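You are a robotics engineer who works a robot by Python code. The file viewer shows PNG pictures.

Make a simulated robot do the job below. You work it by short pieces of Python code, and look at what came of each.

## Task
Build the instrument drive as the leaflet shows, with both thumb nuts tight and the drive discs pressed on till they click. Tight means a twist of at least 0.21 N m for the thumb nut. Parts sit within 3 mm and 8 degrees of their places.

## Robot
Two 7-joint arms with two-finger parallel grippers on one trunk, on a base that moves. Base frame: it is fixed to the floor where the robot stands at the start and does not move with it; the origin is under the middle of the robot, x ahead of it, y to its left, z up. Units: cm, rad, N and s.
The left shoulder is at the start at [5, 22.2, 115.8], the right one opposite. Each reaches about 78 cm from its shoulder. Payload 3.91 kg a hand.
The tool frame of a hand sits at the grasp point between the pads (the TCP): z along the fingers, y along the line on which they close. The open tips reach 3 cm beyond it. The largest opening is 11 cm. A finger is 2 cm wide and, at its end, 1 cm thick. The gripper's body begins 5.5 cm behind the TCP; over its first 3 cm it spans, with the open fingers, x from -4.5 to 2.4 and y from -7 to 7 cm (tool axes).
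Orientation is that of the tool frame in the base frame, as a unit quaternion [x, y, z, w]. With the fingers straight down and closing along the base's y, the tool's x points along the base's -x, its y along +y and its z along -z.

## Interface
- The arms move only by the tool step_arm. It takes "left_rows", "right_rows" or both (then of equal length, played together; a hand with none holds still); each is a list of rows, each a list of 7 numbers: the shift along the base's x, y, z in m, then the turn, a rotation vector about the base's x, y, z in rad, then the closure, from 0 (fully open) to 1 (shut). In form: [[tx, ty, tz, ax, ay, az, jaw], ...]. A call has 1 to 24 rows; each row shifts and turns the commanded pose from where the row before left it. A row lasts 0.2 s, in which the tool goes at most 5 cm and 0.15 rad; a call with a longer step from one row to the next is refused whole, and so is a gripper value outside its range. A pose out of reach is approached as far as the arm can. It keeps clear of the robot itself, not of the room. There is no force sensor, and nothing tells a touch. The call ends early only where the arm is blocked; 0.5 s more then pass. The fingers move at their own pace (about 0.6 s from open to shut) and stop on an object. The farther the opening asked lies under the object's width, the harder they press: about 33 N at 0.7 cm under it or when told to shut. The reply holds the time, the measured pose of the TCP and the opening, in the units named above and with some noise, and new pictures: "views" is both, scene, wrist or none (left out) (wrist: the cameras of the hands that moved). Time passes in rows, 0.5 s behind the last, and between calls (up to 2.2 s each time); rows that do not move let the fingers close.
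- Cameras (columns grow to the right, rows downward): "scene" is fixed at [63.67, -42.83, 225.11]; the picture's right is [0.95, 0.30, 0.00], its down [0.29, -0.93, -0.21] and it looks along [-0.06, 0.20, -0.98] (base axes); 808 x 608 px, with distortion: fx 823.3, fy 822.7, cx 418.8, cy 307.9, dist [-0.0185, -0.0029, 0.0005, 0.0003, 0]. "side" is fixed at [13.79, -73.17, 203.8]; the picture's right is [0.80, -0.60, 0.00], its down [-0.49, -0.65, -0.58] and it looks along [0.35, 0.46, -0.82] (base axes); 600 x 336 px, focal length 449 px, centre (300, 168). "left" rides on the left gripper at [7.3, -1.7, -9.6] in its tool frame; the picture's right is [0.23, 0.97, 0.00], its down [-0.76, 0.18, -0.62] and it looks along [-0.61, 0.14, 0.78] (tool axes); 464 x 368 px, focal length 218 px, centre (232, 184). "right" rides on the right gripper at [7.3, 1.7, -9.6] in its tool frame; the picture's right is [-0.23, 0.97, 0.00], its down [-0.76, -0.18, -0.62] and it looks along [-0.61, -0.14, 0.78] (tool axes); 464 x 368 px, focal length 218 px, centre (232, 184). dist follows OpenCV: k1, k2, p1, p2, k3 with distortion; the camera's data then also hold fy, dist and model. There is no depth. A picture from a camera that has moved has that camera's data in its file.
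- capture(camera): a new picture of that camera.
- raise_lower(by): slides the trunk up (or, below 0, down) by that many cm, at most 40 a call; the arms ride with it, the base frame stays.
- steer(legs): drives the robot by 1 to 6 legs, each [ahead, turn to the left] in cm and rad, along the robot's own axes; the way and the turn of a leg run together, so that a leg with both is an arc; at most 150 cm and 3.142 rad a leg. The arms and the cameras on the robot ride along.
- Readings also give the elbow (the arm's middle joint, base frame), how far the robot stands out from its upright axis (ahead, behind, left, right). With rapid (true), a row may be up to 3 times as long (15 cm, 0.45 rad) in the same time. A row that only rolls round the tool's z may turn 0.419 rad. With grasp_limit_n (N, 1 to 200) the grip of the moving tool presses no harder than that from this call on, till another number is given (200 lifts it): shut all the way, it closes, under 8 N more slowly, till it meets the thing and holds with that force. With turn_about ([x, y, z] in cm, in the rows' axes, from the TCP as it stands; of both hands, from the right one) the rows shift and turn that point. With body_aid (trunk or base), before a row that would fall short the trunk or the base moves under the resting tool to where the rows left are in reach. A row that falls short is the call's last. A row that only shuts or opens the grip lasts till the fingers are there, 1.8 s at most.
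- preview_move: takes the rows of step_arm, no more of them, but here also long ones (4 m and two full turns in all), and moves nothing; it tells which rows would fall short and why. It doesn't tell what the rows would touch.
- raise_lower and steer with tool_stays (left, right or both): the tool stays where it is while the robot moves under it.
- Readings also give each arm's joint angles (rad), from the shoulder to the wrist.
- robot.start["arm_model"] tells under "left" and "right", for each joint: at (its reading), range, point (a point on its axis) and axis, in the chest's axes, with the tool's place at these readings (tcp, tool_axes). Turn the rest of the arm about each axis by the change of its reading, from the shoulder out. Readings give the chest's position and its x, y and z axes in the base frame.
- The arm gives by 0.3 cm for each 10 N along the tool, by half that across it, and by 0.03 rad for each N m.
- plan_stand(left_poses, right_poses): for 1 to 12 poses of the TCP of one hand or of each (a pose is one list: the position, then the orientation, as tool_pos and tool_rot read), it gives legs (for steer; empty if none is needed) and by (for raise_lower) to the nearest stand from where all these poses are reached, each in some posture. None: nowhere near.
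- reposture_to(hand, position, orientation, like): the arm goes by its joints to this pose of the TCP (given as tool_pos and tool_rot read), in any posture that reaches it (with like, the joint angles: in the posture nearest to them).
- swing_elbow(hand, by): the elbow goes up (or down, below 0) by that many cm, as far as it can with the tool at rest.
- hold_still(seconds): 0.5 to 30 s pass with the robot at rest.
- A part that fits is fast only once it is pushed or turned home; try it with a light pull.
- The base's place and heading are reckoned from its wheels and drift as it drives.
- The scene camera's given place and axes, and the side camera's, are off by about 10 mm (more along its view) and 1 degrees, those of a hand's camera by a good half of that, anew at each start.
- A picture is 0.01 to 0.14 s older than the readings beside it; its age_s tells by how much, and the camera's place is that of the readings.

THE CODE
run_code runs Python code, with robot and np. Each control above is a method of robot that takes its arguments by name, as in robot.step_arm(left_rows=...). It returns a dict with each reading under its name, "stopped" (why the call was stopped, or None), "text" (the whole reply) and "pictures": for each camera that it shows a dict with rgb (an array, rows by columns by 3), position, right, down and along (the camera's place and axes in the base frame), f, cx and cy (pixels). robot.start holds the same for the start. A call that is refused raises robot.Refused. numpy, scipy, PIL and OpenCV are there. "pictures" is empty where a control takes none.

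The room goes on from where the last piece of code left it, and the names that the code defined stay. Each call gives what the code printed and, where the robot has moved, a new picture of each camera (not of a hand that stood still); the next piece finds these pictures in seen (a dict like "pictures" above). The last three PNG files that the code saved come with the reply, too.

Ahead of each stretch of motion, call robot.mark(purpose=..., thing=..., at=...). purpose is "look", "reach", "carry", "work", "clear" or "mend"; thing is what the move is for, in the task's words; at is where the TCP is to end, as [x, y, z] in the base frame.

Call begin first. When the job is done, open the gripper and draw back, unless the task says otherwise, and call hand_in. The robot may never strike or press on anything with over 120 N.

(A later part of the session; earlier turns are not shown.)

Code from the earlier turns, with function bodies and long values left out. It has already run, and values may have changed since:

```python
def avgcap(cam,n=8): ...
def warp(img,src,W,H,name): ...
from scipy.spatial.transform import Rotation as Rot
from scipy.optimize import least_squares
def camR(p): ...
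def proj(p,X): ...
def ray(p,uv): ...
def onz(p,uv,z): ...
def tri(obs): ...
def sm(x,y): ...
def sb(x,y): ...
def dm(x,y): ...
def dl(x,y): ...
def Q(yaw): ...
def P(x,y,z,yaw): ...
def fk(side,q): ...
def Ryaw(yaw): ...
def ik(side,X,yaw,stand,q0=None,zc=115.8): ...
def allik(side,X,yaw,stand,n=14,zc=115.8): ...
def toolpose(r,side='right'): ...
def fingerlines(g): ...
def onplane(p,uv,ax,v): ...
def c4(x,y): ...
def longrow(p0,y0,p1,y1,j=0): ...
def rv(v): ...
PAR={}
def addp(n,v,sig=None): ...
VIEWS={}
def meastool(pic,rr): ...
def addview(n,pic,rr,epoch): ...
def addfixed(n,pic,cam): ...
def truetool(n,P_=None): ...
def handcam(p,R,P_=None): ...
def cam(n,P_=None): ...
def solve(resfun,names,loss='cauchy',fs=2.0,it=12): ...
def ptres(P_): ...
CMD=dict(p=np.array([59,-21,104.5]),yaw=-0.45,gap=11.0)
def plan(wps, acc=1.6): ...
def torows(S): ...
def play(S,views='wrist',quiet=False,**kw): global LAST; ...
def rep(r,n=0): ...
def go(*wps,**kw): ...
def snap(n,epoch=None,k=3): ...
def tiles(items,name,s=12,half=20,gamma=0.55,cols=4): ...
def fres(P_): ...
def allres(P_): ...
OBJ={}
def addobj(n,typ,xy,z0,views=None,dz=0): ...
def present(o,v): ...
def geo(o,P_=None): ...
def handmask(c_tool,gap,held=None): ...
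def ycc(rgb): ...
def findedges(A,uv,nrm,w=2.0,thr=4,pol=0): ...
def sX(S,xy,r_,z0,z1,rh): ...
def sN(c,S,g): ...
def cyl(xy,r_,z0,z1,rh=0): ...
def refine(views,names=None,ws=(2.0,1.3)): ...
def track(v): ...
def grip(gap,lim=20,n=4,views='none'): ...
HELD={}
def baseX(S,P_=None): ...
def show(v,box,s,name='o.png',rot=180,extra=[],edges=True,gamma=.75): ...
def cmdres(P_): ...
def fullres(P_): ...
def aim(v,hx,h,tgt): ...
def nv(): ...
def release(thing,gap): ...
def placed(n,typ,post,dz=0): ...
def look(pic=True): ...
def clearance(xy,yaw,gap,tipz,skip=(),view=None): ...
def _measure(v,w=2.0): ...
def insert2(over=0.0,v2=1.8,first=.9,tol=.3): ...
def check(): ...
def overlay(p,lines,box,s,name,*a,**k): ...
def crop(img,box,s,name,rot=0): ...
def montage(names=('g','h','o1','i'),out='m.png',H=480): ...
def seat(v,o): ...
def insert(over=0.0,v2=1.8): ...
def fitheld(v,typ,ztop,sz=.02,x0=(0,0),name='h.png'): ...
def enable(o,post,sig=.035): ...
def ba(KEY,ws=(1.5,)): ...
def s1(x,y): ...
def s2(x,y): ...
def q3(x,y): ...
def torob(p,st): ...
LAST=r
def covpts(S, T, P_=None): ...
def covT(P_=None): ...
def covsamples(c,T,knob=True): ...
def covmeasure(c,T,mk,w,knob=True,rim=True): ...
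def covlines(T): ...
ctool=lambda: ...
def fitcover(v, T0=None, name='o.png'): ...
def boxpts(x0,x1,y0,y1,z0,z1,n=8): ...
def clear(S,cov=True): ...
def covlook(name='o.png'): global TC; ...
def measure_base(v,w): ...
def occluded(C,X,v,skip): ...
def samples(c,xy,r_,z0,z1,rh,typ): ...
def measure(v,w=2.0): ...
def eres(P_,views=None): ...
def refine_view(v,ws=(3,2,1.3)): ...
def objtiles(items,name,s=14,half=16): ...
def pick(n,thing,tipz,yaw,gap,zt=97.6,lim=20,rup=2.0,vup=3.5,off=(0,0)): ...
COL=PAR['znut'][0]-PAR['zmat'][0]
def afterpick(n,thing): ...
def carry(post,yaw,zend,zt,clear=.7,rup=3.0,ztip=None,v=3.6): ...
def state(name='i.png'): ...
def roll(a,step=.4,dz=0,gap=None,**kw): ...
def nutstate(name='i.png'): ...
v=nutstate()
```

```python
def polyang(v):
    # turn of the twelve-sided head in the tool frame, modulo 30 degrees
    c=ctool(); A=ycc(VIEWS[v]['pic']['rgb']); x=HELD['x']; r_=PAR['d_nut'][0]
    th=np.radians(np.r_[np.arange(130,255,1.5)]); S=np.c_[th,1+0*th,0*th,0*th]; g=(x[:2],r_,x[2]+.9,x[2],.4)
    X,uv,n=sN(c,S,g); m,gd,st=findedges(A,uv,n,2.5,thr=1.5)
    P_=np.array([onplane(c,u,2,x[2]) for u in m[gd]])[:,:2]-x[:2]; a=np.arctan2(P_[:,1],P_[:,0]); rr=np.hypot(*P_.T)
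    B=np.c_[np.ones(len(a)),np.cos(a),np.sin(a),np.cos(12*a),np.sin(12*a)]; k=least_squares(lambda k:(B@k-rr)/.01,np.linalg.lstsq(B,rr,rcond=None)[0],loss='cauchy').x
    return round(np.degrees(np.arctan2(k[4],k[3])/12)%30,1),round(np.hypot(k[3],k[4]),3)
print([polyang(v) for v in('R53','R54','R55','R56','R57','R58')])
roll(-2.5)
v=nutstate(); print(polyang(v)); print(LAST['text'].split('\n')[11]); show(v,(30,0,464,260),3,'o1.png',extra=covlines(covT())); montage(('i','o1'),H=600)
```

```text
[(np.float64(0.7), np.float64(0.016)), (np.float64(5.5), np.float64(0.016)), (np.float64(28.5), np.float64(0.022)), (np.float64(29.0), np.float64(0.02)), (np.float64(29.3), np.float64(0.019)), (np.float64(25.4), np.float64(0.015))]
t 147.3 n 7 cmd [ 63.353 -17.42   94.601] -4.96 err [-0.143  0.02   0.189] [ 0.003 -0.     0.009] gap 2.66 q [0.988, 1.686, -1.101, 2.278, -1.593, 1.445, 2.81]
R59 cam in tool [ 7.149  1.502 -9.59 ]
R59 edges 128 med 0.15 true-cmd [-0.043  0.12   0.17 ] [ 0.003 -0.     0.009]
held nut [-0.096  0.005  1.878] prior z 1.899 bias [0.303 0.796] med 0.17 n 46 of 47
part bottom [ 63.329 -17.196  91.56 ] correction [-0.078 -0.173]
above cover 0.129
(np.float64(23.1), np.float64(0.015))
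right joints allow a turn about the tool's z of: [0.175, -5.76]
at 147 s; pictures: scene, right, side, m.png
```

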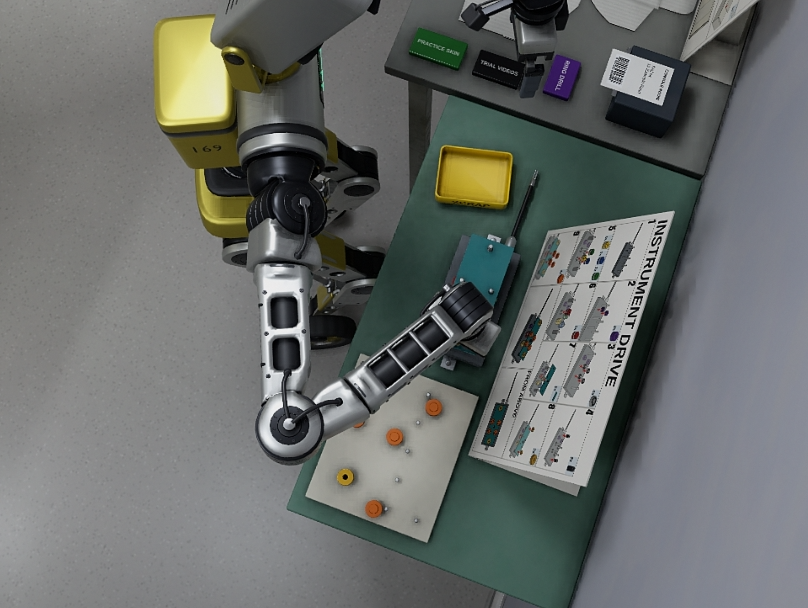

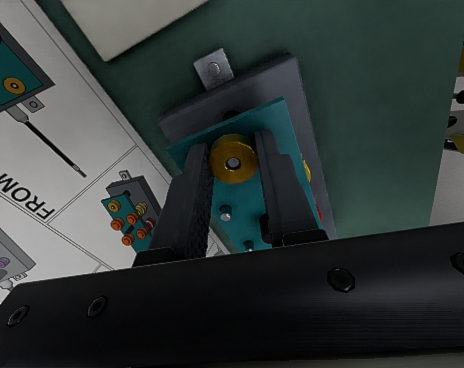

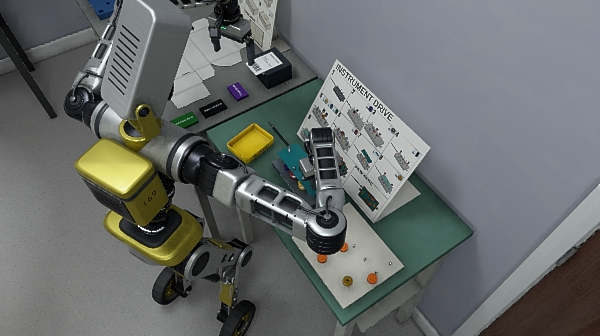

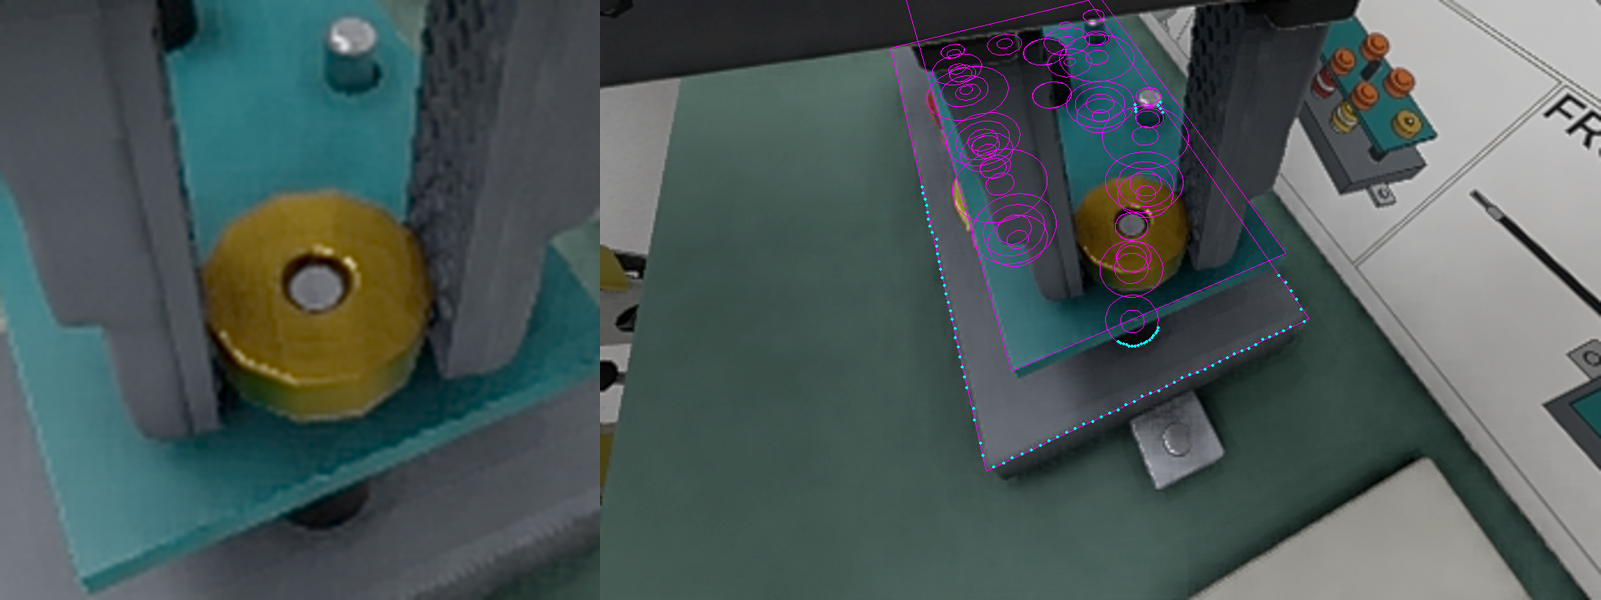

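```python
def regrip(back,z,lim,gap=3.5):
    k=np.r_[CMD['p'],CMD['yaw'],CMD['gap']]; k1=k.copy(); k1[4]=gap; k2=k1.copy(); k2[2]=z
    n=int(np.ceil(abs(back)/.41)); S=[k,k1,k2]+[k2+[0,0,0,back*s,0] for s in np.linspace(0,1,n+1)[1:]]
    e=S[-1].copy(); e[4]=0; S+=[S[-1],e]
    return play(np.array(S),grasp_limit_n=lim)
def tipdepth(v,name=None):
    crop((255*(VIEWS[v]['pic']['rgb']/255.)**.7).astype(np.uint8),(203,128,263,188),10,name or 'g.png',180)
regrip(5.6,94.72,28)
v=state(); x=fitheld(v,'nut',1.7,sz=.3,name='h.png'); print(polyang(v))
def nuttop(v,post):
    # height of a nut that is coaxial with its stud, from one view
    c=cam(v); A=ycc(c['rgb']); r_,h,rh=PAR['d_nut']; p,R=truetool(v); z=p[2]-1.8; a0=np.arctan2(R[1,0],R[0,0])
    S=np.array([(a0+np.radians(180-12+a),1,0,0) for a in np.arange(-45,45.1,3)]+[(a0+np.radians(-8+a),0,0,0) for a in np.arange(-35,35.1,3)])
    y=np.array([0,0,z,0.])
    G=lambda y:(PAR['xy_'+post]+y[:2],r_,y[2]-h,y[2],rh)
    for w in(4,2.5,1.5):
        X,uv,n=sN(c,S,G(y)); m,gd,st=findedges(A,uv,n,w,thr=1.5)
        y=least_squares(lambda y:np.r_[(((proj(c,sX(S,*G(y)))-m)*n).sum(1)+y[3])[gd]/.5,y[:2]/.01,y[3]/.5],y,loss='soft_l1').x
    print(v,'nut top',round(y[2],3),'collar above cover',round(y[2]-h-COL-PAR['zcov'][0],3),'in tool',R.T@(np.r_[PAR['xy_'+post]+y[:2],y[2]]-p)); return y[2]
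for vv in('R56','R57','R58','R59',v): nuttop(vv,'studR')
tipdepth('R57','a.bmp'); tipdepth('R58','b.bmp'); tipdepth(v,'c.bmp'); montage(('a','b','c','h'),H=480)
```

```text
t 151.9 n 18 cmd [ 63.353 -17.42   94.72 ] 0.64 err [0.037 0.05  0.06 ] [ 0.003 -0.001  0.009] gap 2.65 q [0.969, 1.689, -1.082, 2.278, -1.59, 1.44, -2.793]
R60 cam in tool [ 7.428  1.739 -9.647]
R60 edges 261 med 0.16 true-cmd [-0.058  0.043 -0.022] [0.002 0.    0.005]
held nut [0.019 0.025 1.529] prior z 1.7 bias [0.063 0.636] med 0.12 n 47 of 47
(np.float64(7.2), np.float64(0.107))
R56 nut top 93.349 collar above cover 0.584 in tool [-0.014  0.027  1.885]
R57 nut top 93.317 collar above cover 0.552 in tool [-0.025  0.033  1.913]
R58 nut top 93.244 collar above cover 0.479 in tool [0.093 0.041 1.639]
R59 nut top 93.205 collar above cover 0.44 in tool [0.086 0.038 1.566]
R60 nut top 93.221 collar above cover 0.456 in tool [0.033 0.027 1.477]
at 152 s; pictures: scene, right, side, m.png
```

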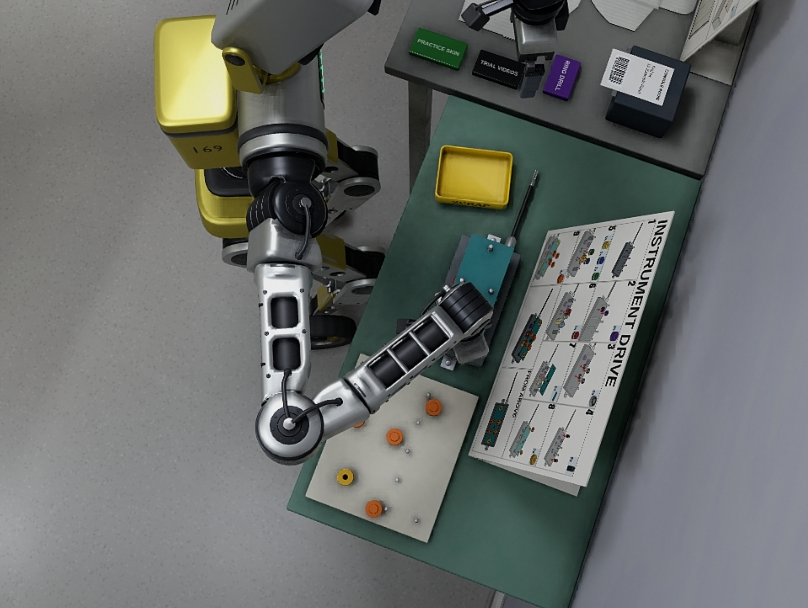

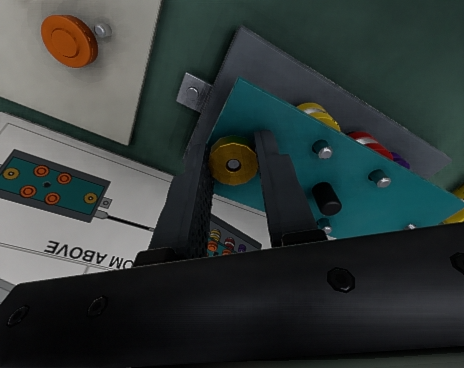

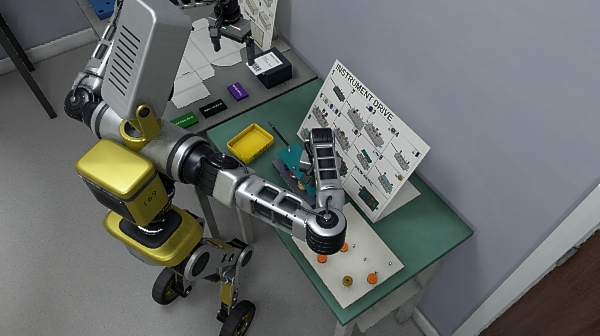

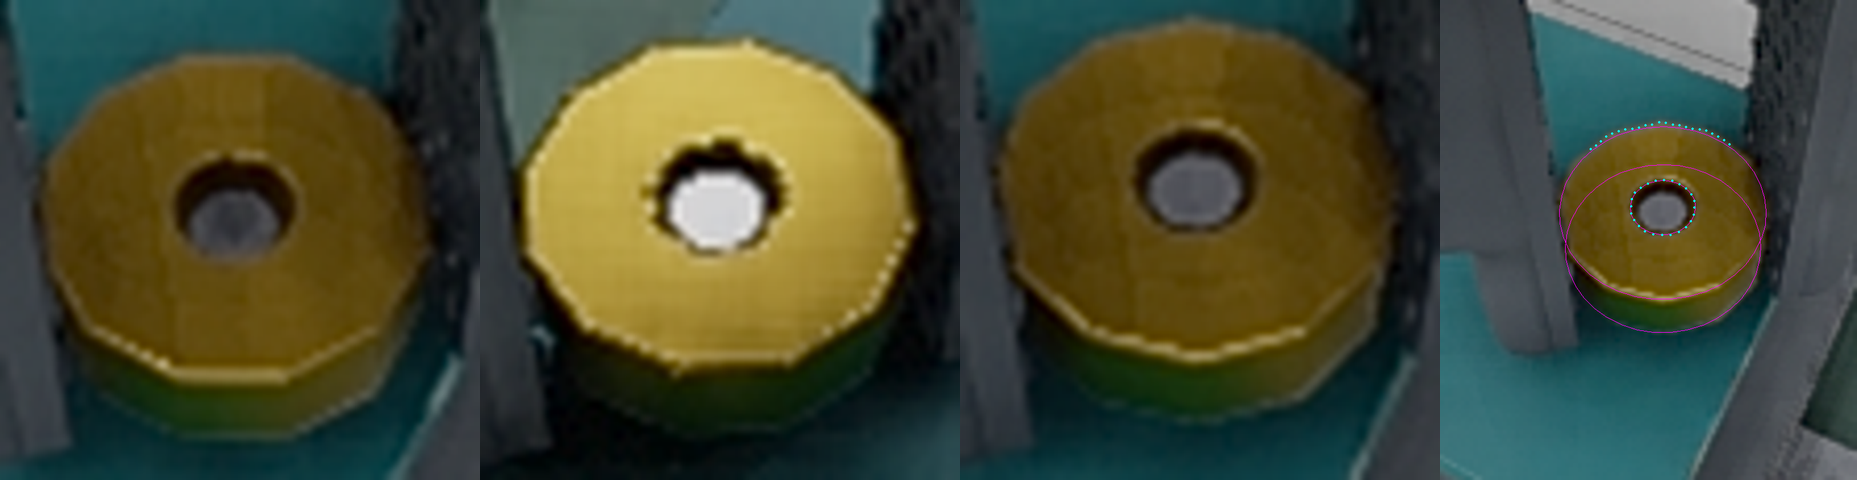

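```python
def stroke(post,a=-5.62):
    roll(a); v=state(); z=nuttop(v,post); p,R=truetool(v); HELD['x']=np.r_[0,.025,p[2]-z]; return v,z
v,z=stroke('studR'); tipdepth(v,'a.bmp'); zs=[z]
for nm in('b','c'):
    if track(v)[1][2]>.02 or z-1.333-PAR['zcov'][0]<.1: break
    regrip(5.62,CMD['p'][2],28); v,z=stroke('studR'); tipdepth(v,nm+'.bmp'); zs.append(z)
montage(('a','b','c'),H=480); print(zs)
```

```text
t 155.4 n 15 cmd [ 63.353 -17.42   94.72 ] -4.98 err [-0.043  0.08  -0.17 ] [ 0.002  0.004 -0.002] gap 2.65 q [1.04, 1.681, -1.152, 2.276, -1.595, 1.452, 2.838]
R61 cam in tool [ 7.365  1.721 -9.629]
R61 edges 130 med 0.18 true-cmd [-0.046  0.108 -0.183] [ 0.002  0.004 -0.002]
R61 nut top 93.101 collar above cover 0.337 in tool [0.07  0.037 1.436]
t 159.9 n 18 cmd [ 63.353 -17.42   94.72 ] 0.64 err [0.087 0.02  0.08 ] [0.004 0.006 0.007] gap 2.67 q [0.942, 1.689, -1.061, 2.274, -1.585, 1.436, -2.796]
t 163.3 n 15 cmd [ 63.353 -17.42   94.72 ] -4.98 err [-0.113  0.13  -0.25 ] [0.003 0.002 0.001] gap 2.66 q [0.874, 1.693, -1.002, 2.276, -1.587, 1.424, 2.833]
R62 cam in tool [ 7.377  1.545 -9.743]
R62 edges 128 med 0.14 true-cmd [-0.057  0.12  -0.216] [0.003 0.002 0.003]
R62 nut top 92.979 collar above cover 0.215 in tool [0.081 0.033 1.524]
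t 167.9 n 18 cmd [ 63.353 -17.42   94.72 ] 0.64 err [ 0.007  0.07  -0.15 ] [0.006 0.002 0.003] gap 2.67 q [0.904, 1.691, -1.021, 2.274, -1.581, 1.431, -2.793]
t 171.5 n 15 cmd [ 63.353 -17.42   94.72 ] -4.98 err [-0.053  0.09  -0.21 ] [0.002 0.004 0.001] gap 2.67 q [0.904, 1.688, -1.018, 2.276, -1.583, 1.44, 2.834]
R63 cam in tool [ 7.272  1.61  -9.669]
R63 edges 131 med 0.13 true-cmd [-0.035  0.176 -0.179] [0.002 0.003 0.002]
R63 nut top 92.842 collar above cover 0.078 in tool [0.139 0.033 1.698]
[np.float64(93.10136551640777), np.float64(92.97909333229887), np.float64(92.84234780221612)]
at 171 s; pictures: scene, right, side, m.png
```

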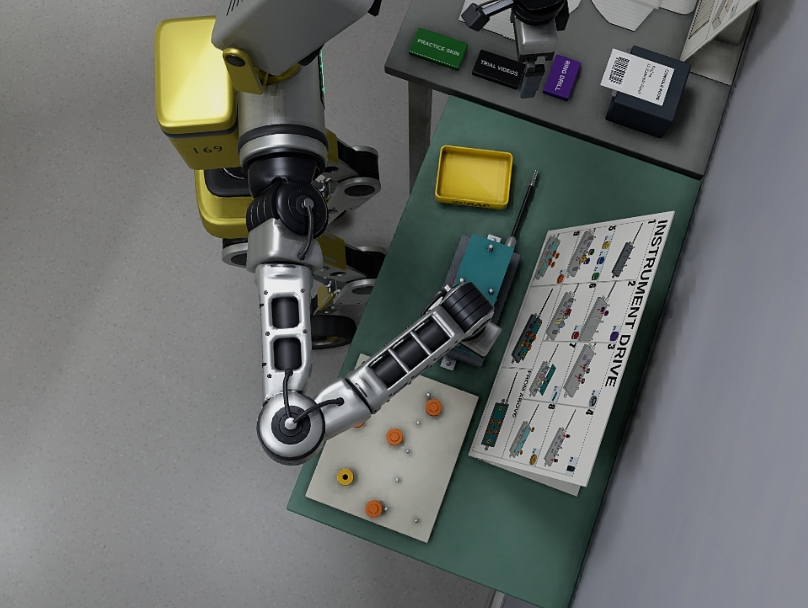

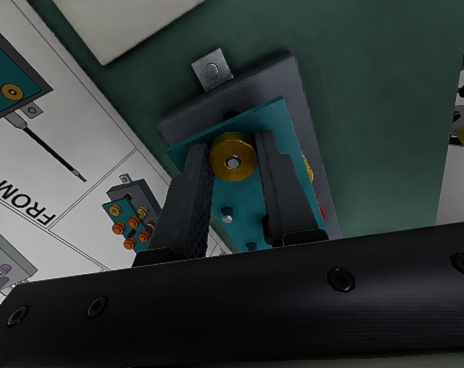

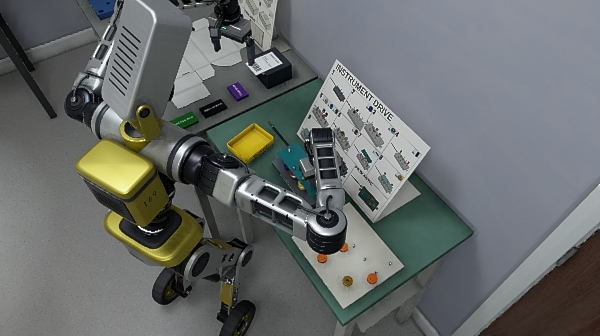

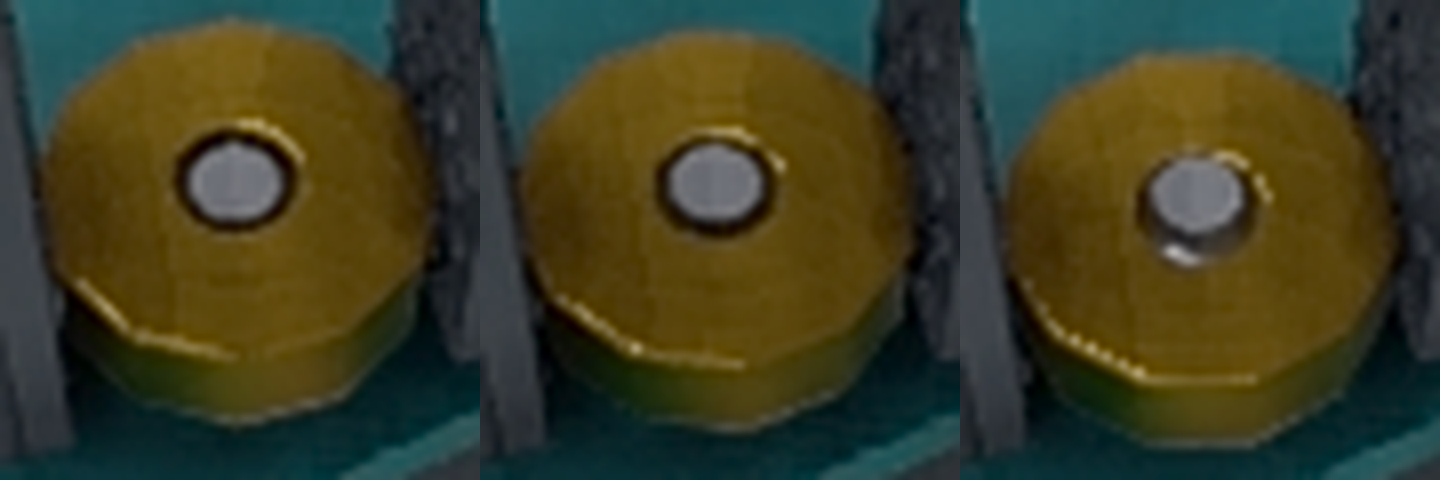

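```python
regrip(5.62,94.85,28)
def polyang(v):
    c=ctool(); A=ycc(VIEWS[v]['pic']['rgb']); x=fitheld_q(v); r_=PAR['d_nut'][0]
    th=np.radians(np.r_[np.arange(135,250,1.2)]); S=np.c_[th,1+0*th,0*th,0*th]; g=(x[:2],r_,x[2]+.9,x[2],.4)
    X,uv,n=sN(c,S,g); m,gd,st=findedges(A,uv,n,2.0,thr=1.5)
    P_=np.array([onplane(c,u,2,x[2]) for u in m[gd]])[:,:2]-x[:2]; a=np.arctan2(P_[:,1],P_[:,0]); rr=np.hypot(*P_.T)
    B=np.c_[np.ones(len(a)),np.cos(a),np.sin(a),np.cos(12*a),np.sin(12*a)]; k=least_squares(lambda k:(B@k-rr)/.01,np.linalg.lstsq(B,rr,rcond=None)[0],loss='cauchy').x
    return float(round(np.degrees(np.arctan2(k[4],k[3])/12)%30,1)),float(round(np.hypot(k[3],k[4]),3))
import io,contextlib
def fitheld_q(v):
    with contextlib.redirect_stdout(io.StringIO()): return fitheld(v,'nut',HELD['x'][2],sz=.2,name=None)
v=state(); z=nuttop(v,'studR'); HELD['x']=np.r_[0,.025,truetool(v)[0][2]-z]; print(polyang(v)); tipdepth(v,'a.bmp'); nm=['a']
for k,a in zip('bcd',(-2.05,-1.64,-1.64)):
    v,z=stroke('studR',a); print(polyang(v)); tipdepth(v,k+'.bmp'); nm.append(k)
    if track(v)[1][2]>.016: break
montage(nm,H=460)
```

```text
t 176.1 n 18 cmd [ 63.353 -17.42   94.85 ] 0.64 err [ 0.007  0.08  -0.03 ] [0.008 0.001 0.001] gap 2.65 q [0.833, 1.702, -0.948, 2.276, -1.569, 1.424, -2.791]
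R64 cam in tool [ 7.353  1.593 -9.782]
R64 edges 255 med 0.15 true-cmd [ 0.006  0.066 -0.001] [ 0.008  0.002 -0.001]
R64 nut top 92.93 collar above cover 0.165 in tool [0.103 0.029 1.919]
(20.2, 0.018)
t 177.8 n 6 cmd [ 63.353 -17.42   94.85 ] -1.41 err [-0.043 -0.11  -0.12 ] [-0.004 -0.005 -0.005] gap 2.64 q [0.888, 1.695, -1.002, 2.283, -1.588, 1.436, -0.726]
R65 cam in tool [ 7.34   1.683 -9.747]
R65 edges 133 med 0.14 true-cmd [-0.13  -0.051 -0.089] [-0.005 -0.004 -0.003]
R65 nut top 93.0 collar above cover 0.235 in tool [0.107 0.036 1.761]
(27.1, 0.017)
t 179.6 n 5 cmd [ 63.353 -17.42   94.85 ] -3.05 err [-0.023  0.11  -0.16 ] [-0.002 -0.004  0.006] gap 2.64 q [0.845, 1.695, -0.958, 2.279, -1.583, 1.433, 0.904]
R66 cam in tool [ 7.305  1.741 -9.798]
R66 edges 398 med 0.12 true-cmd [-0.059  0.104 -0.009] [-0.004 -0.004  0.006]
R66 nut top 92.827 collar above cover 0.062 in tool [-0.055  0.038  2.014]
(17.3, 0.017)
t 181.0 n 5 cmd [ 63.353 -17.42   94.85 ] -4.69 err [-0.143  0.02   0.04 ] [0.003 0.003 0.012] gap 2.64 q [0.915, 1.691, -1.023, 2.276, -1.58, 1.443, 2.532]
R67 cam in tool [ 7.323  1.607 -9.607]
R67 edges 108 med 0.19 true-cmd [-0.091  0.072  0.058] [0.003 0.003 0.012]
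R67 nut top 92.801 collar above cover 0.036 in tool [0.025 0.02  2.108]
(13.0, 0.021)
at 181 s; pictures: scene, right, side, m.png
```

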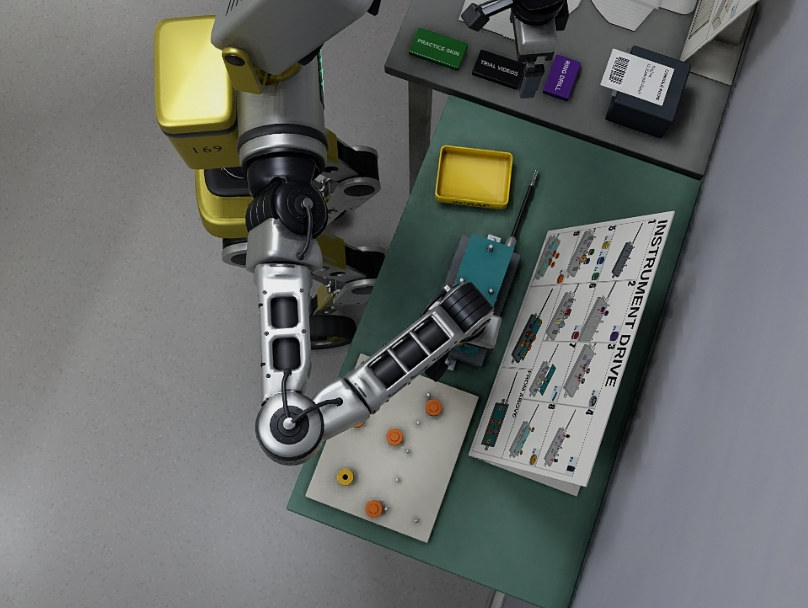

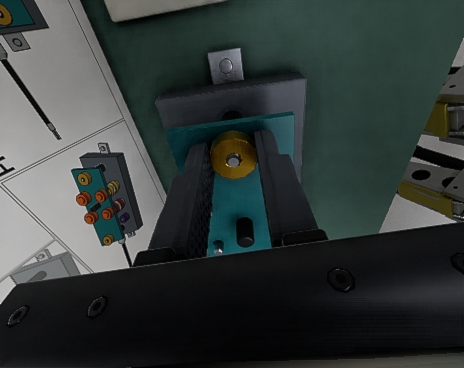

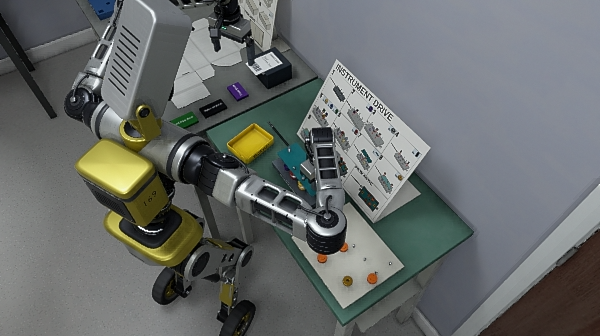

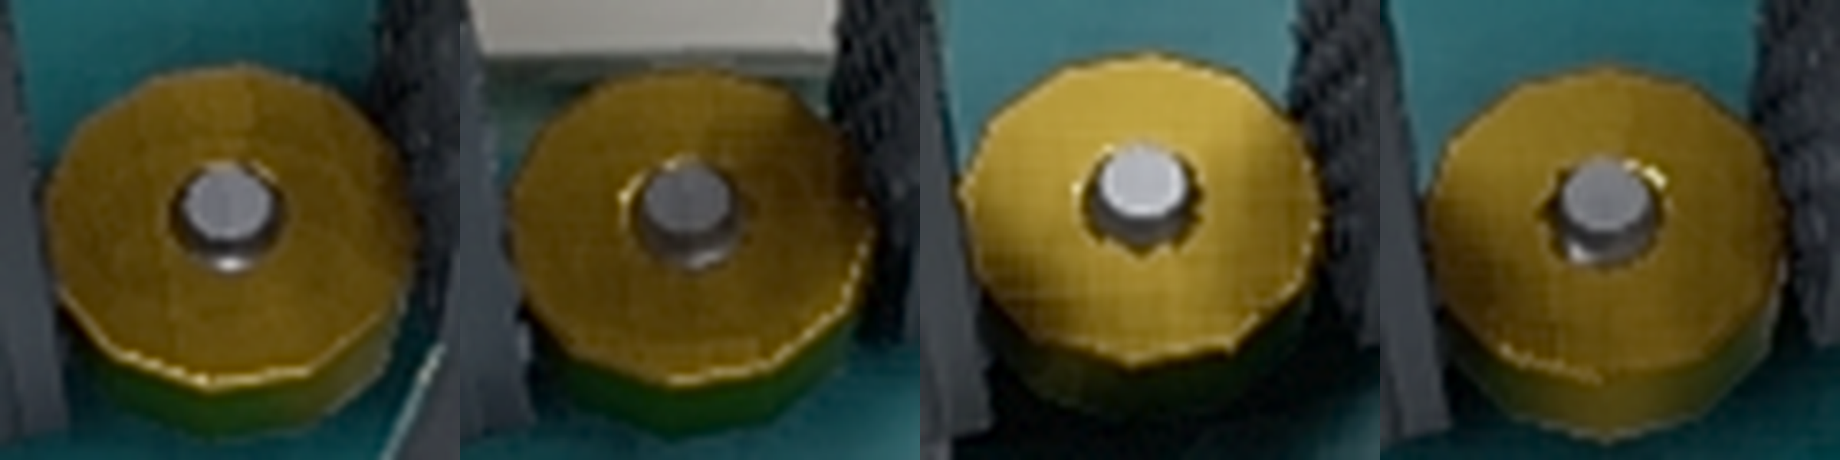

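```python
def yawof(v): p,R=truetool(v); return Rot.from_matrix(R@Ryaw(VIEWS[v]['cmd']['yaw']).T).as_rotvec()[2]
roll(-.26,step=.13,grasp_limit_n=200); v=state(); z=nuttop(v,'studR'); print(polyang(v)); tipdepth(v,'a.bmp'); tipdepth('R67','b.bmp'); vT=v
montage('ba',H=460)
```

```text
t 182.2 n 2 cmd [ 63.353 -17.42   94.85 ] -4.95 err [-0.103  0.     0.01 ] [0.003 0.002 0.004] gap 2.67 q [0.906, 1.696, -1.018, 2.278, -1.578, 1.436, 2.798]
R68 cam in tool [ 7.36   1.685 -9.703]
R68 edges 126 med 0.16 true-cmd [-0.073  0.031 -0.007] [0.003 0.002 0.004]
R68 nut top 92.816 collar above cover 0.052 in tool [-0.009  0.033  2.027]
(27.9, 0.016)
at 182 s; pictures: scene, right, side, m.png
```

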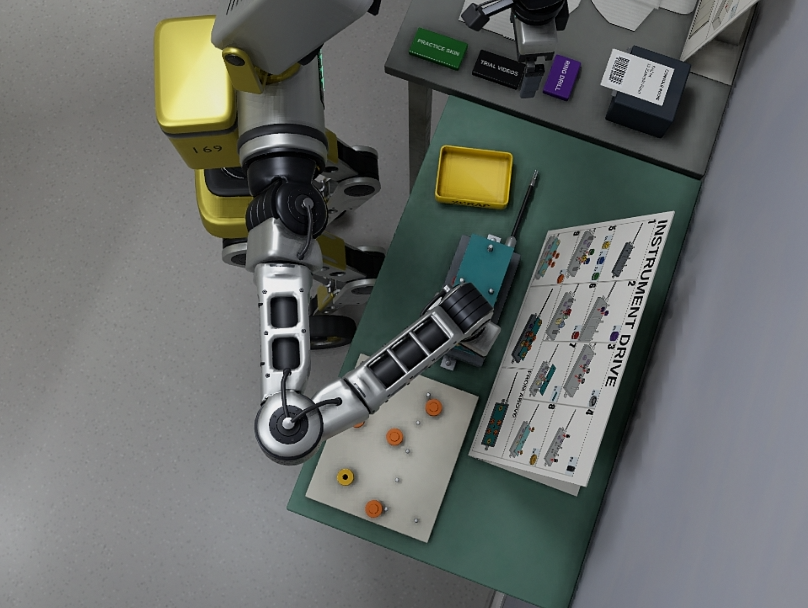

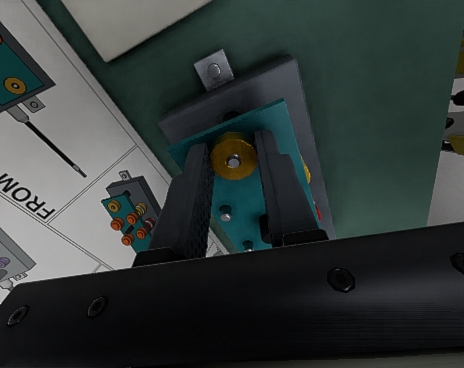

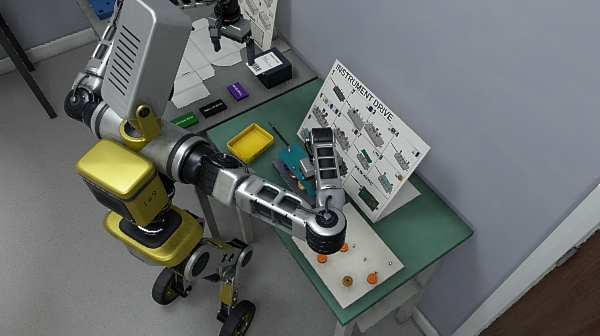

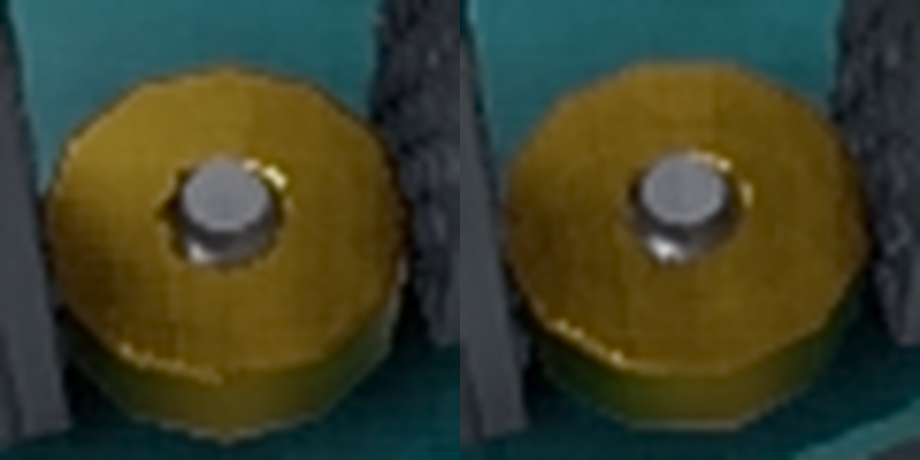

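```python
release('thumb nut',3.9); rep(LAST)
v=state(); nuttop(v,'studR'); print('yaw before',yawof(vT),'after',yawof(v),polyang(v))
addobj('P_nutR','nut',PAR['xy_studR'],'zcov',views=len(VIEWS),dz=COL+.04); OBJ['P_nutR']['nofit']=True; OBJ['T_studR']['nofit']=True
import inspect
_plan=plan
def plan(wps,acc=1.6,yawscale=32):
    # the same planner, with a chosen weight of the turn
    k=yawscale/32; y0=CMD['yaw']; CMD['yaw']=y0*k
    try: S=_plan([dict(w,yaw=w['yaw']*k) if 'yaw' in w else w for w in wps],acc)
    finally: CMD['yaw']=y0
    S[:,3]/=k; return S
n='nut1'; xy=PAR['xy_'+n]+[.05,0]; z=89.3
S=plan([dict(z=98.3,r=1.5,v=3),dict(p=(*xy,96.5),yaw=-.6,gap=3.9,r=3.0,v=4.2),dict(z=z,v=2.5)],yawscale=11)
print(len(S),np.abs(np.diff(S[:,3])).max(),clear(S,False)); print(robot.preview_move(right_rows=torows(S))['text'])
robot.mark(purpose='reach',thing='thumb nut',at=[*map(float,xy),z])
S=np.r_[S,S[-1:],[np.r_[S[-1,:4],0]]]
try: play(S,grasp_limit_n=200)
except robot.Refused as e: print('refused',e)
```

```text
t 182.8 n 0 cmd [ 63.353 -17.42   94.85 ] -4.95 err [-0.043 -0.07  -0.03 ] [0.003 0.002 0.004] gap 3.88 q [0.902, 1.695, -1.019, 2.274, -1.581, 1.435, 2.796]
R69 cam in tool [ 7.291  1.649 -9.493]
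R69 edges 112 med 0.17 true-cmd [-0.01  -0.013 -0.136] [0.003 0.002 0.004]
R69 nut top 92.821 collar above cover 0.056 in tool [-0.038  0.11   1.894]
yaw before 0.004351737775345583 after 0.004236462081977695 (29.7, 0.018)
17 0.3803904555857853 [ 8.3 99.  31.9]
every row is in reach
refused row 3 steps farther than a row can; nothing moved
at 183 s; pictures: scene, right, side
```

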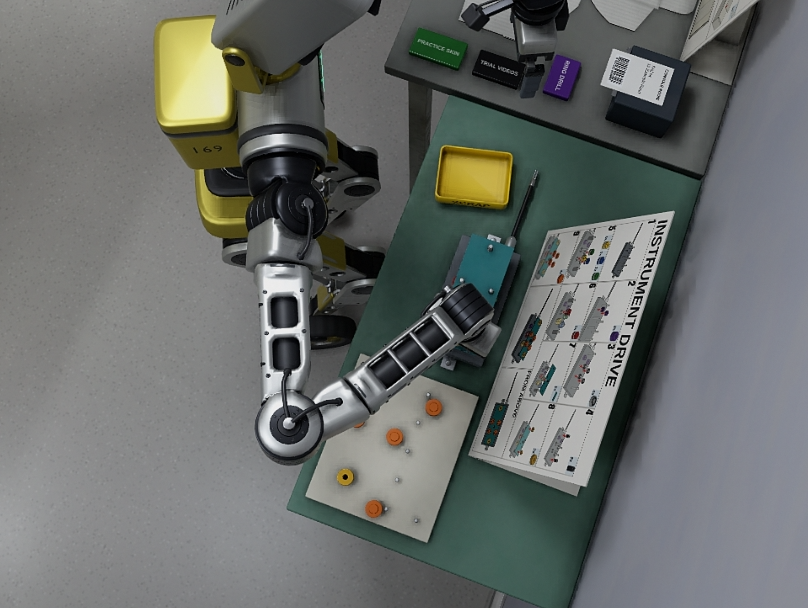

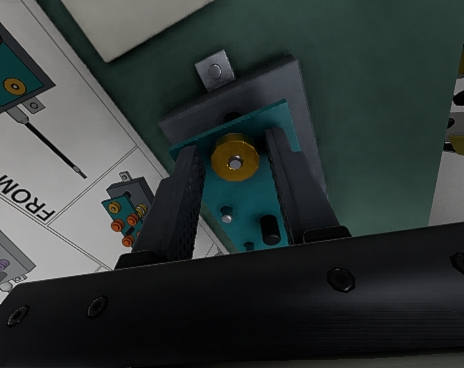

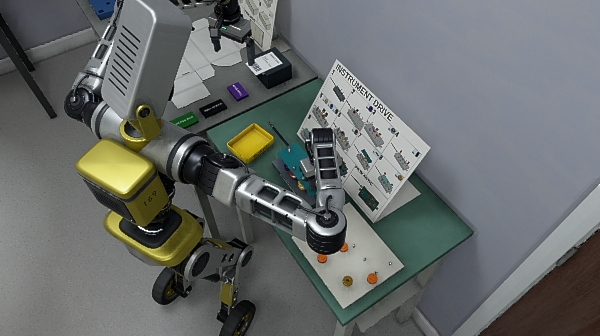

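```python
robot.mark(purpose='work',thing='thumb nut',at=[*map(float,CMD['p'])])
k=np.r_[CMD['p'],CMD['yaw'],CMD['gap']]; k1=k+[0,0,0,.39,0]; k2=k+[0,0,0,.785,0]; k3=k2.copy(); k3[4]=0
play(np.array([k,k1,k2,k2,k3]),grasp_limit_n=200)
OBJ['P_nutR']['gone']=0
def twisttest(post,steps):
    v=state(); y0=yawof(v); print('start',round(y0,4),polyang(v)); out=[]
    for a in steps:
        roll(a,quiet=True); 
        with contextlib.redirect_stdout(io.StringIO()): v=state()
        p,R=toolpose(LAST); e=Rot.from_matrix(R@Ryaw(CMD['yaw']).T).as_rotvec()[2]
        print('cmd',round(CMD['yaw'],3),'lag',round(yawof(v)-y0,4),'-> Nm',round((yawof(v)-y0)/.03,2),'reading',round(e,4),'q7',LAST['right_joint angles'][6],'gap',LAST['right_finger_gap'],'phase',polyang(v))
    return v
v=twisttest('studR',[-.03,-.03,-.05])
```

```text
t 184.2 n 4 cmd [ 63.353 -17.42   94.85 ] -4.165 err [-0.053 -0.03   0.01 ] [0.    0.004 0.004] gap 2.62 q [0.88, 1.695, -0.995, 2.272, -1.578, 1.436, 2.012]
R70 cam in tool [ 7.544  1.684 -9.543]
R70 edges 141 med 0.16 true-cmd [-0.047 -0.007 -0.055] [0.001 0.005 0.003]
start 0.0029 (14.9, 0.021)
cmd -4.195 lag 0.0122 -> Nm 0.41 reading 0.0134 q7 2.032 gap 2.61 phase (13.5, 0.015)
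cmd -4.225 lag 0.016 -> Nm 0.53 reading 0.0173 q7 2.059 gap 2.61 phase (12.3, 0.018)
cmd -4.275 lag 0.0151 -> Nm 0.5 reading 0.0162 q7 2.108 gap 2.65 phase (10.2, 0.023)
at 186 s; pictures: scene, right, side
```

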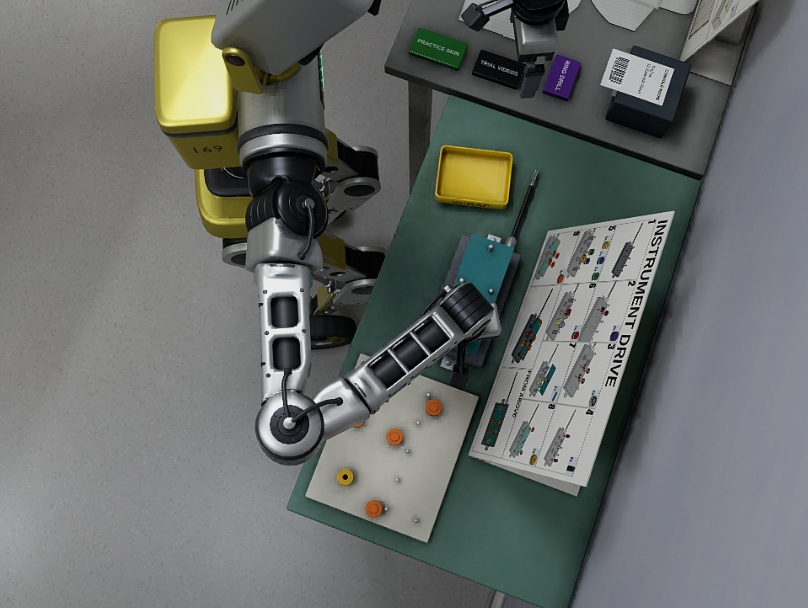

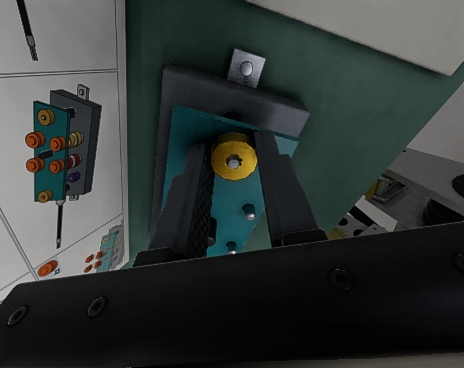

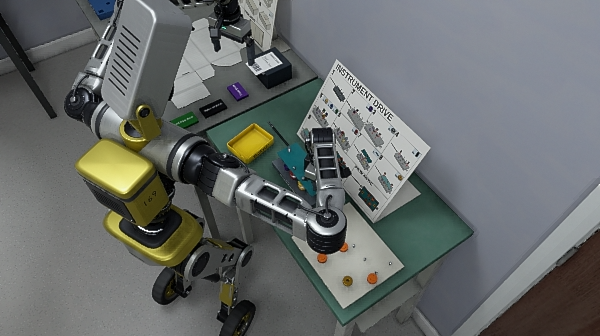

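```python
release('thumb nut',3.9); rep(LAST); OBJ['P_nutR']['gone']=None; OBJ['P_nutR']['views']=len(VIEWS)
n='nut1'; xy=PAR['xy_'+n]+[.05,0]; z=89.3
S=plan([dict(z=97.8,yaw=CMD['yaw']+.2,r=1.5,v=4),dict(p=(*xy,95.5),yaw=-2.1,gap=3.9,r=3.0,v=4.6),dict(z=z,v=2.5)])
print(len(S),np.abs(np.diff(S[:,3])).max(),clearance(xy,-2.1,3.9,86.3,[n])); pv=robot.preview_move(right_rows=torows(S))['text']; print(pv); assert 'every row' in pv
robot.mark(purpose='reach',thing='thumb nut',at=[*map(float,xy),z])
S=np.r_[S,S[-1:],[np.r_[S[-1,:4],0]]]
play(S,grasp_limit_n=200)
afterpick(n,'thumb nut')
assert 2.5<LAST['right_finger_gap']<2.9
xy=PAR['xy_studL']+[.05,0]; below=HELD['x'][2]+HELD['h']+COL; yw=1.18
xy=xy-(Ryaw(yw)@np.r_[HELD['x'][:2],0])[:2]
S=plan([dict(z=94,yaw=-1.85,r=2.5,v=3),dict(p=(58.5,-24,98),yaw=-.3,r=5,v=4.7),dict(p=(*xy,98),yaw=yw,r=1.0,v=4.7),dict(z=93.02+.7+below,v=2)],acc=1.4)
print(len(S),np.abs(np.diff(S[:,3])).max(),clear(S,False)); rows=torows(S)
two=[list(np.r_[np.sum(rows[i:i+2],0)[:6],1]) for i in range(0,len(rows),2)]; pv=robot.preview_move(right_rows=two)['text']; print(pv); assert 'every row' in pv
robot.mark(purpose='carry',thing='thumb nut',at=[*map(float,xy),95.2])
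play(S); assert LAST['right_finger_gap']>2
HELD.update(post='studL'); look(pic=False); print(LAST['text'].split('\n')[11])
show(HELD['v'],(60,0,400,240),3,'o1.png',extra=covlines(covT())); montage(('g','h','o1'),H=600)
```

```text
t 186.3 n 0 cmd [ 63.353 -17.42   94.85 ] -4.275 err [-0.093  0.     0.   ] [0.002 0.003 0.   ] gap 3.96 q [0.876, 1.695, -0.993, 2.274, -1.578, 1.435, 2.126]
20 0.14211665065045054 (np.float64(2.44), 'd4')
every row is in reach
t 191.0 n 21 cmd [ 52.292 -44.25   89.3  ] -2.1 err [-0.082 -0.01  -0.14 ] [-0.002 -0.004  0.001] gap 2.64 q [1.239, 2.356, -1.77, 1.936, -1.496, 1.082, -1.115]
R74 cam in tool [ 7.262  1.78  -9.804]
R74 edges 213 med 0.16 true-cmd [-0.169 -0.045 -0.054] [-0.003 -0.003 -0.001]
held nut [0.151 0.019 2.009] prior z 2.011 bias [ 0.391 -0.736] med 0.19 n 47 of 47
27 0.14378457055008126 [ 9.3 99.  15.4]
every row is in reach
t 197.1 n 26 cmd [64.302 -0.881 97.062] 1.18 err [-0.312  0.031 -0.132] [0.001 0.003 0.001] gap 2.64 q [1.26, 1.033, -1.204, 2.176, -1.644, 1.738, -2.824]
R75 cam in tool [ 7.336  1.556 -9.722]
R75 edges 61 med 0.12 true-cmd [-0.194 -0.013 -0.136] [0.003 0.002 0.   ]
held nut [0.131 0.026 2.011] prior z 2.011 bias [-0.115 -0.027] med 0.1 n 47 of 47
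part bottom [64.027 -0.996 94.017] correction [ 0.149 -0.017]
right joints allow a turn about the tool's z of: [5.76, -0.175]
at 197 s; pictures: scene, right, side, m.png
```

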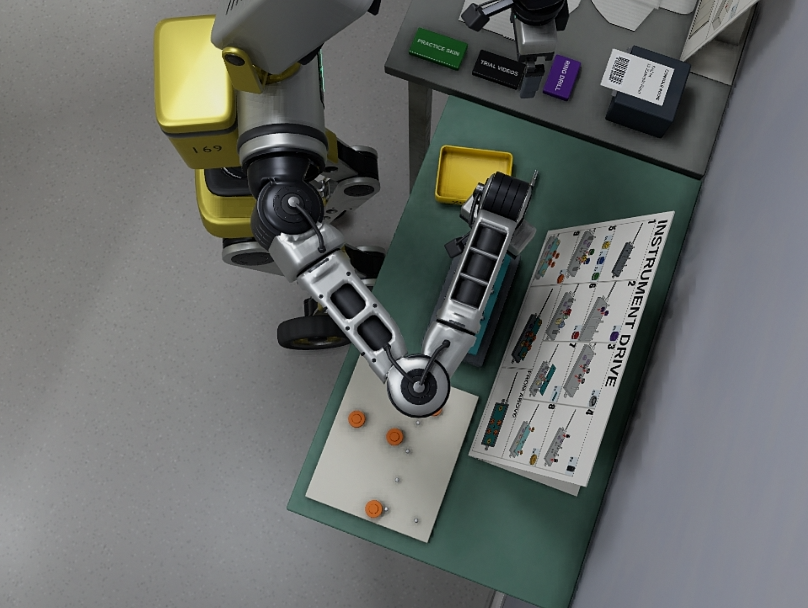

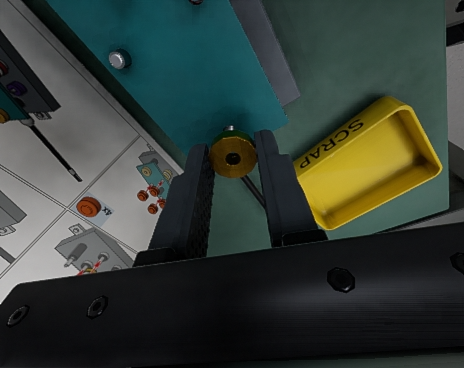

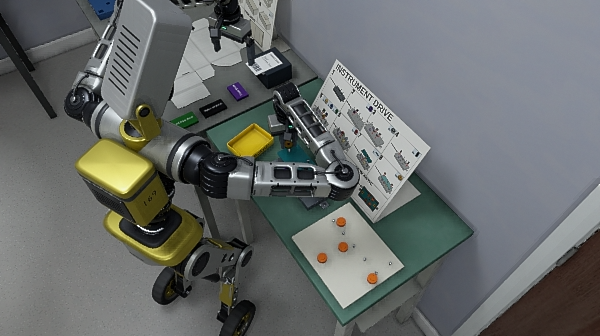

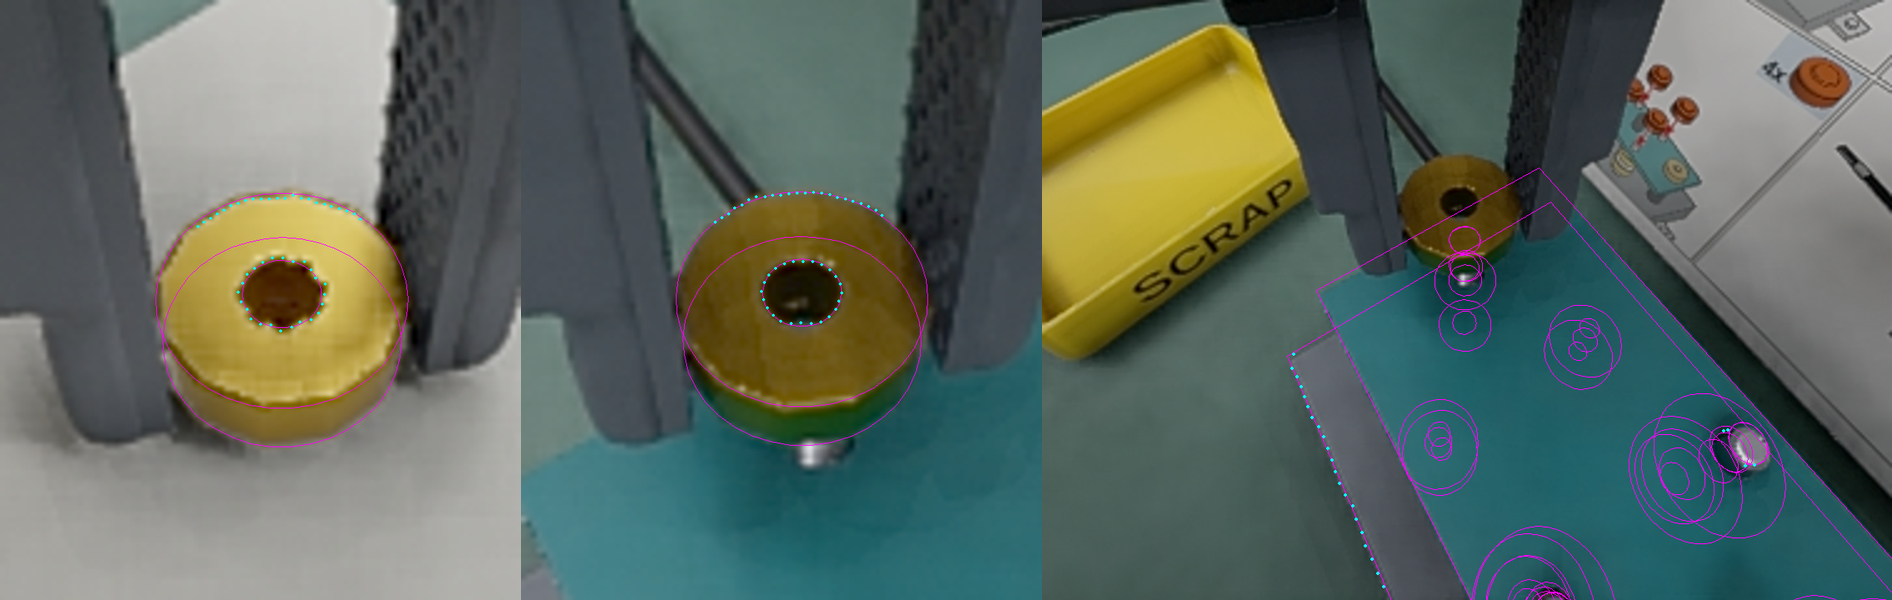

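```python
p0=CMD['p'].copy(); d=HELD['d']*.9+[.01,-.01]; zb=HELD['b'][2]-COL
go(dict(p=p0+[*d,-.3],v=.4),dict(z=p0[2]-(zb-92.5),v=.45),dict(z=p0[2]-(zb-91.72),v=.5))
v=state(); z=nuttop(v,'studL'); fitheld(v,'nut',HELD['x'][2],x0=HELD['x'][:2],name=None); aim(v,HELD['x'],HELD['h']+COL,PAR['xy_studL']); tipdepth(v,'a.bmp'); montage('a')
```

```text
t 198.3 n 5 cmd [64.446 -0.905 95.201] 1.18 err [-0.166  0.065  0.069] [0.001 0.003 0.002] gap 2.64 q [1.223, 1.037, -1.225, 2.166, -1.688, 1.703, -2.841]
R76 cam in tool [ 7.347  1.753 -9.461]
R76 edges 66 med 0.11 true-cmd [-0.162  0.048  0.034] [0.002 0.003 0.001]
R76 nut top 93.334 collar above cover 0.569 in tool [0.185 0.036 1.901]
held nut [0.158 0.026 2.011] prior z 2.011 bias [0.04  0.189] med 0.09 n 47 of 47
part bottom [64.202 -0.963 91.89 ] correction [-0.026 -0.05 ]
at 198 s; pictures: scene, right, side, m.png
```

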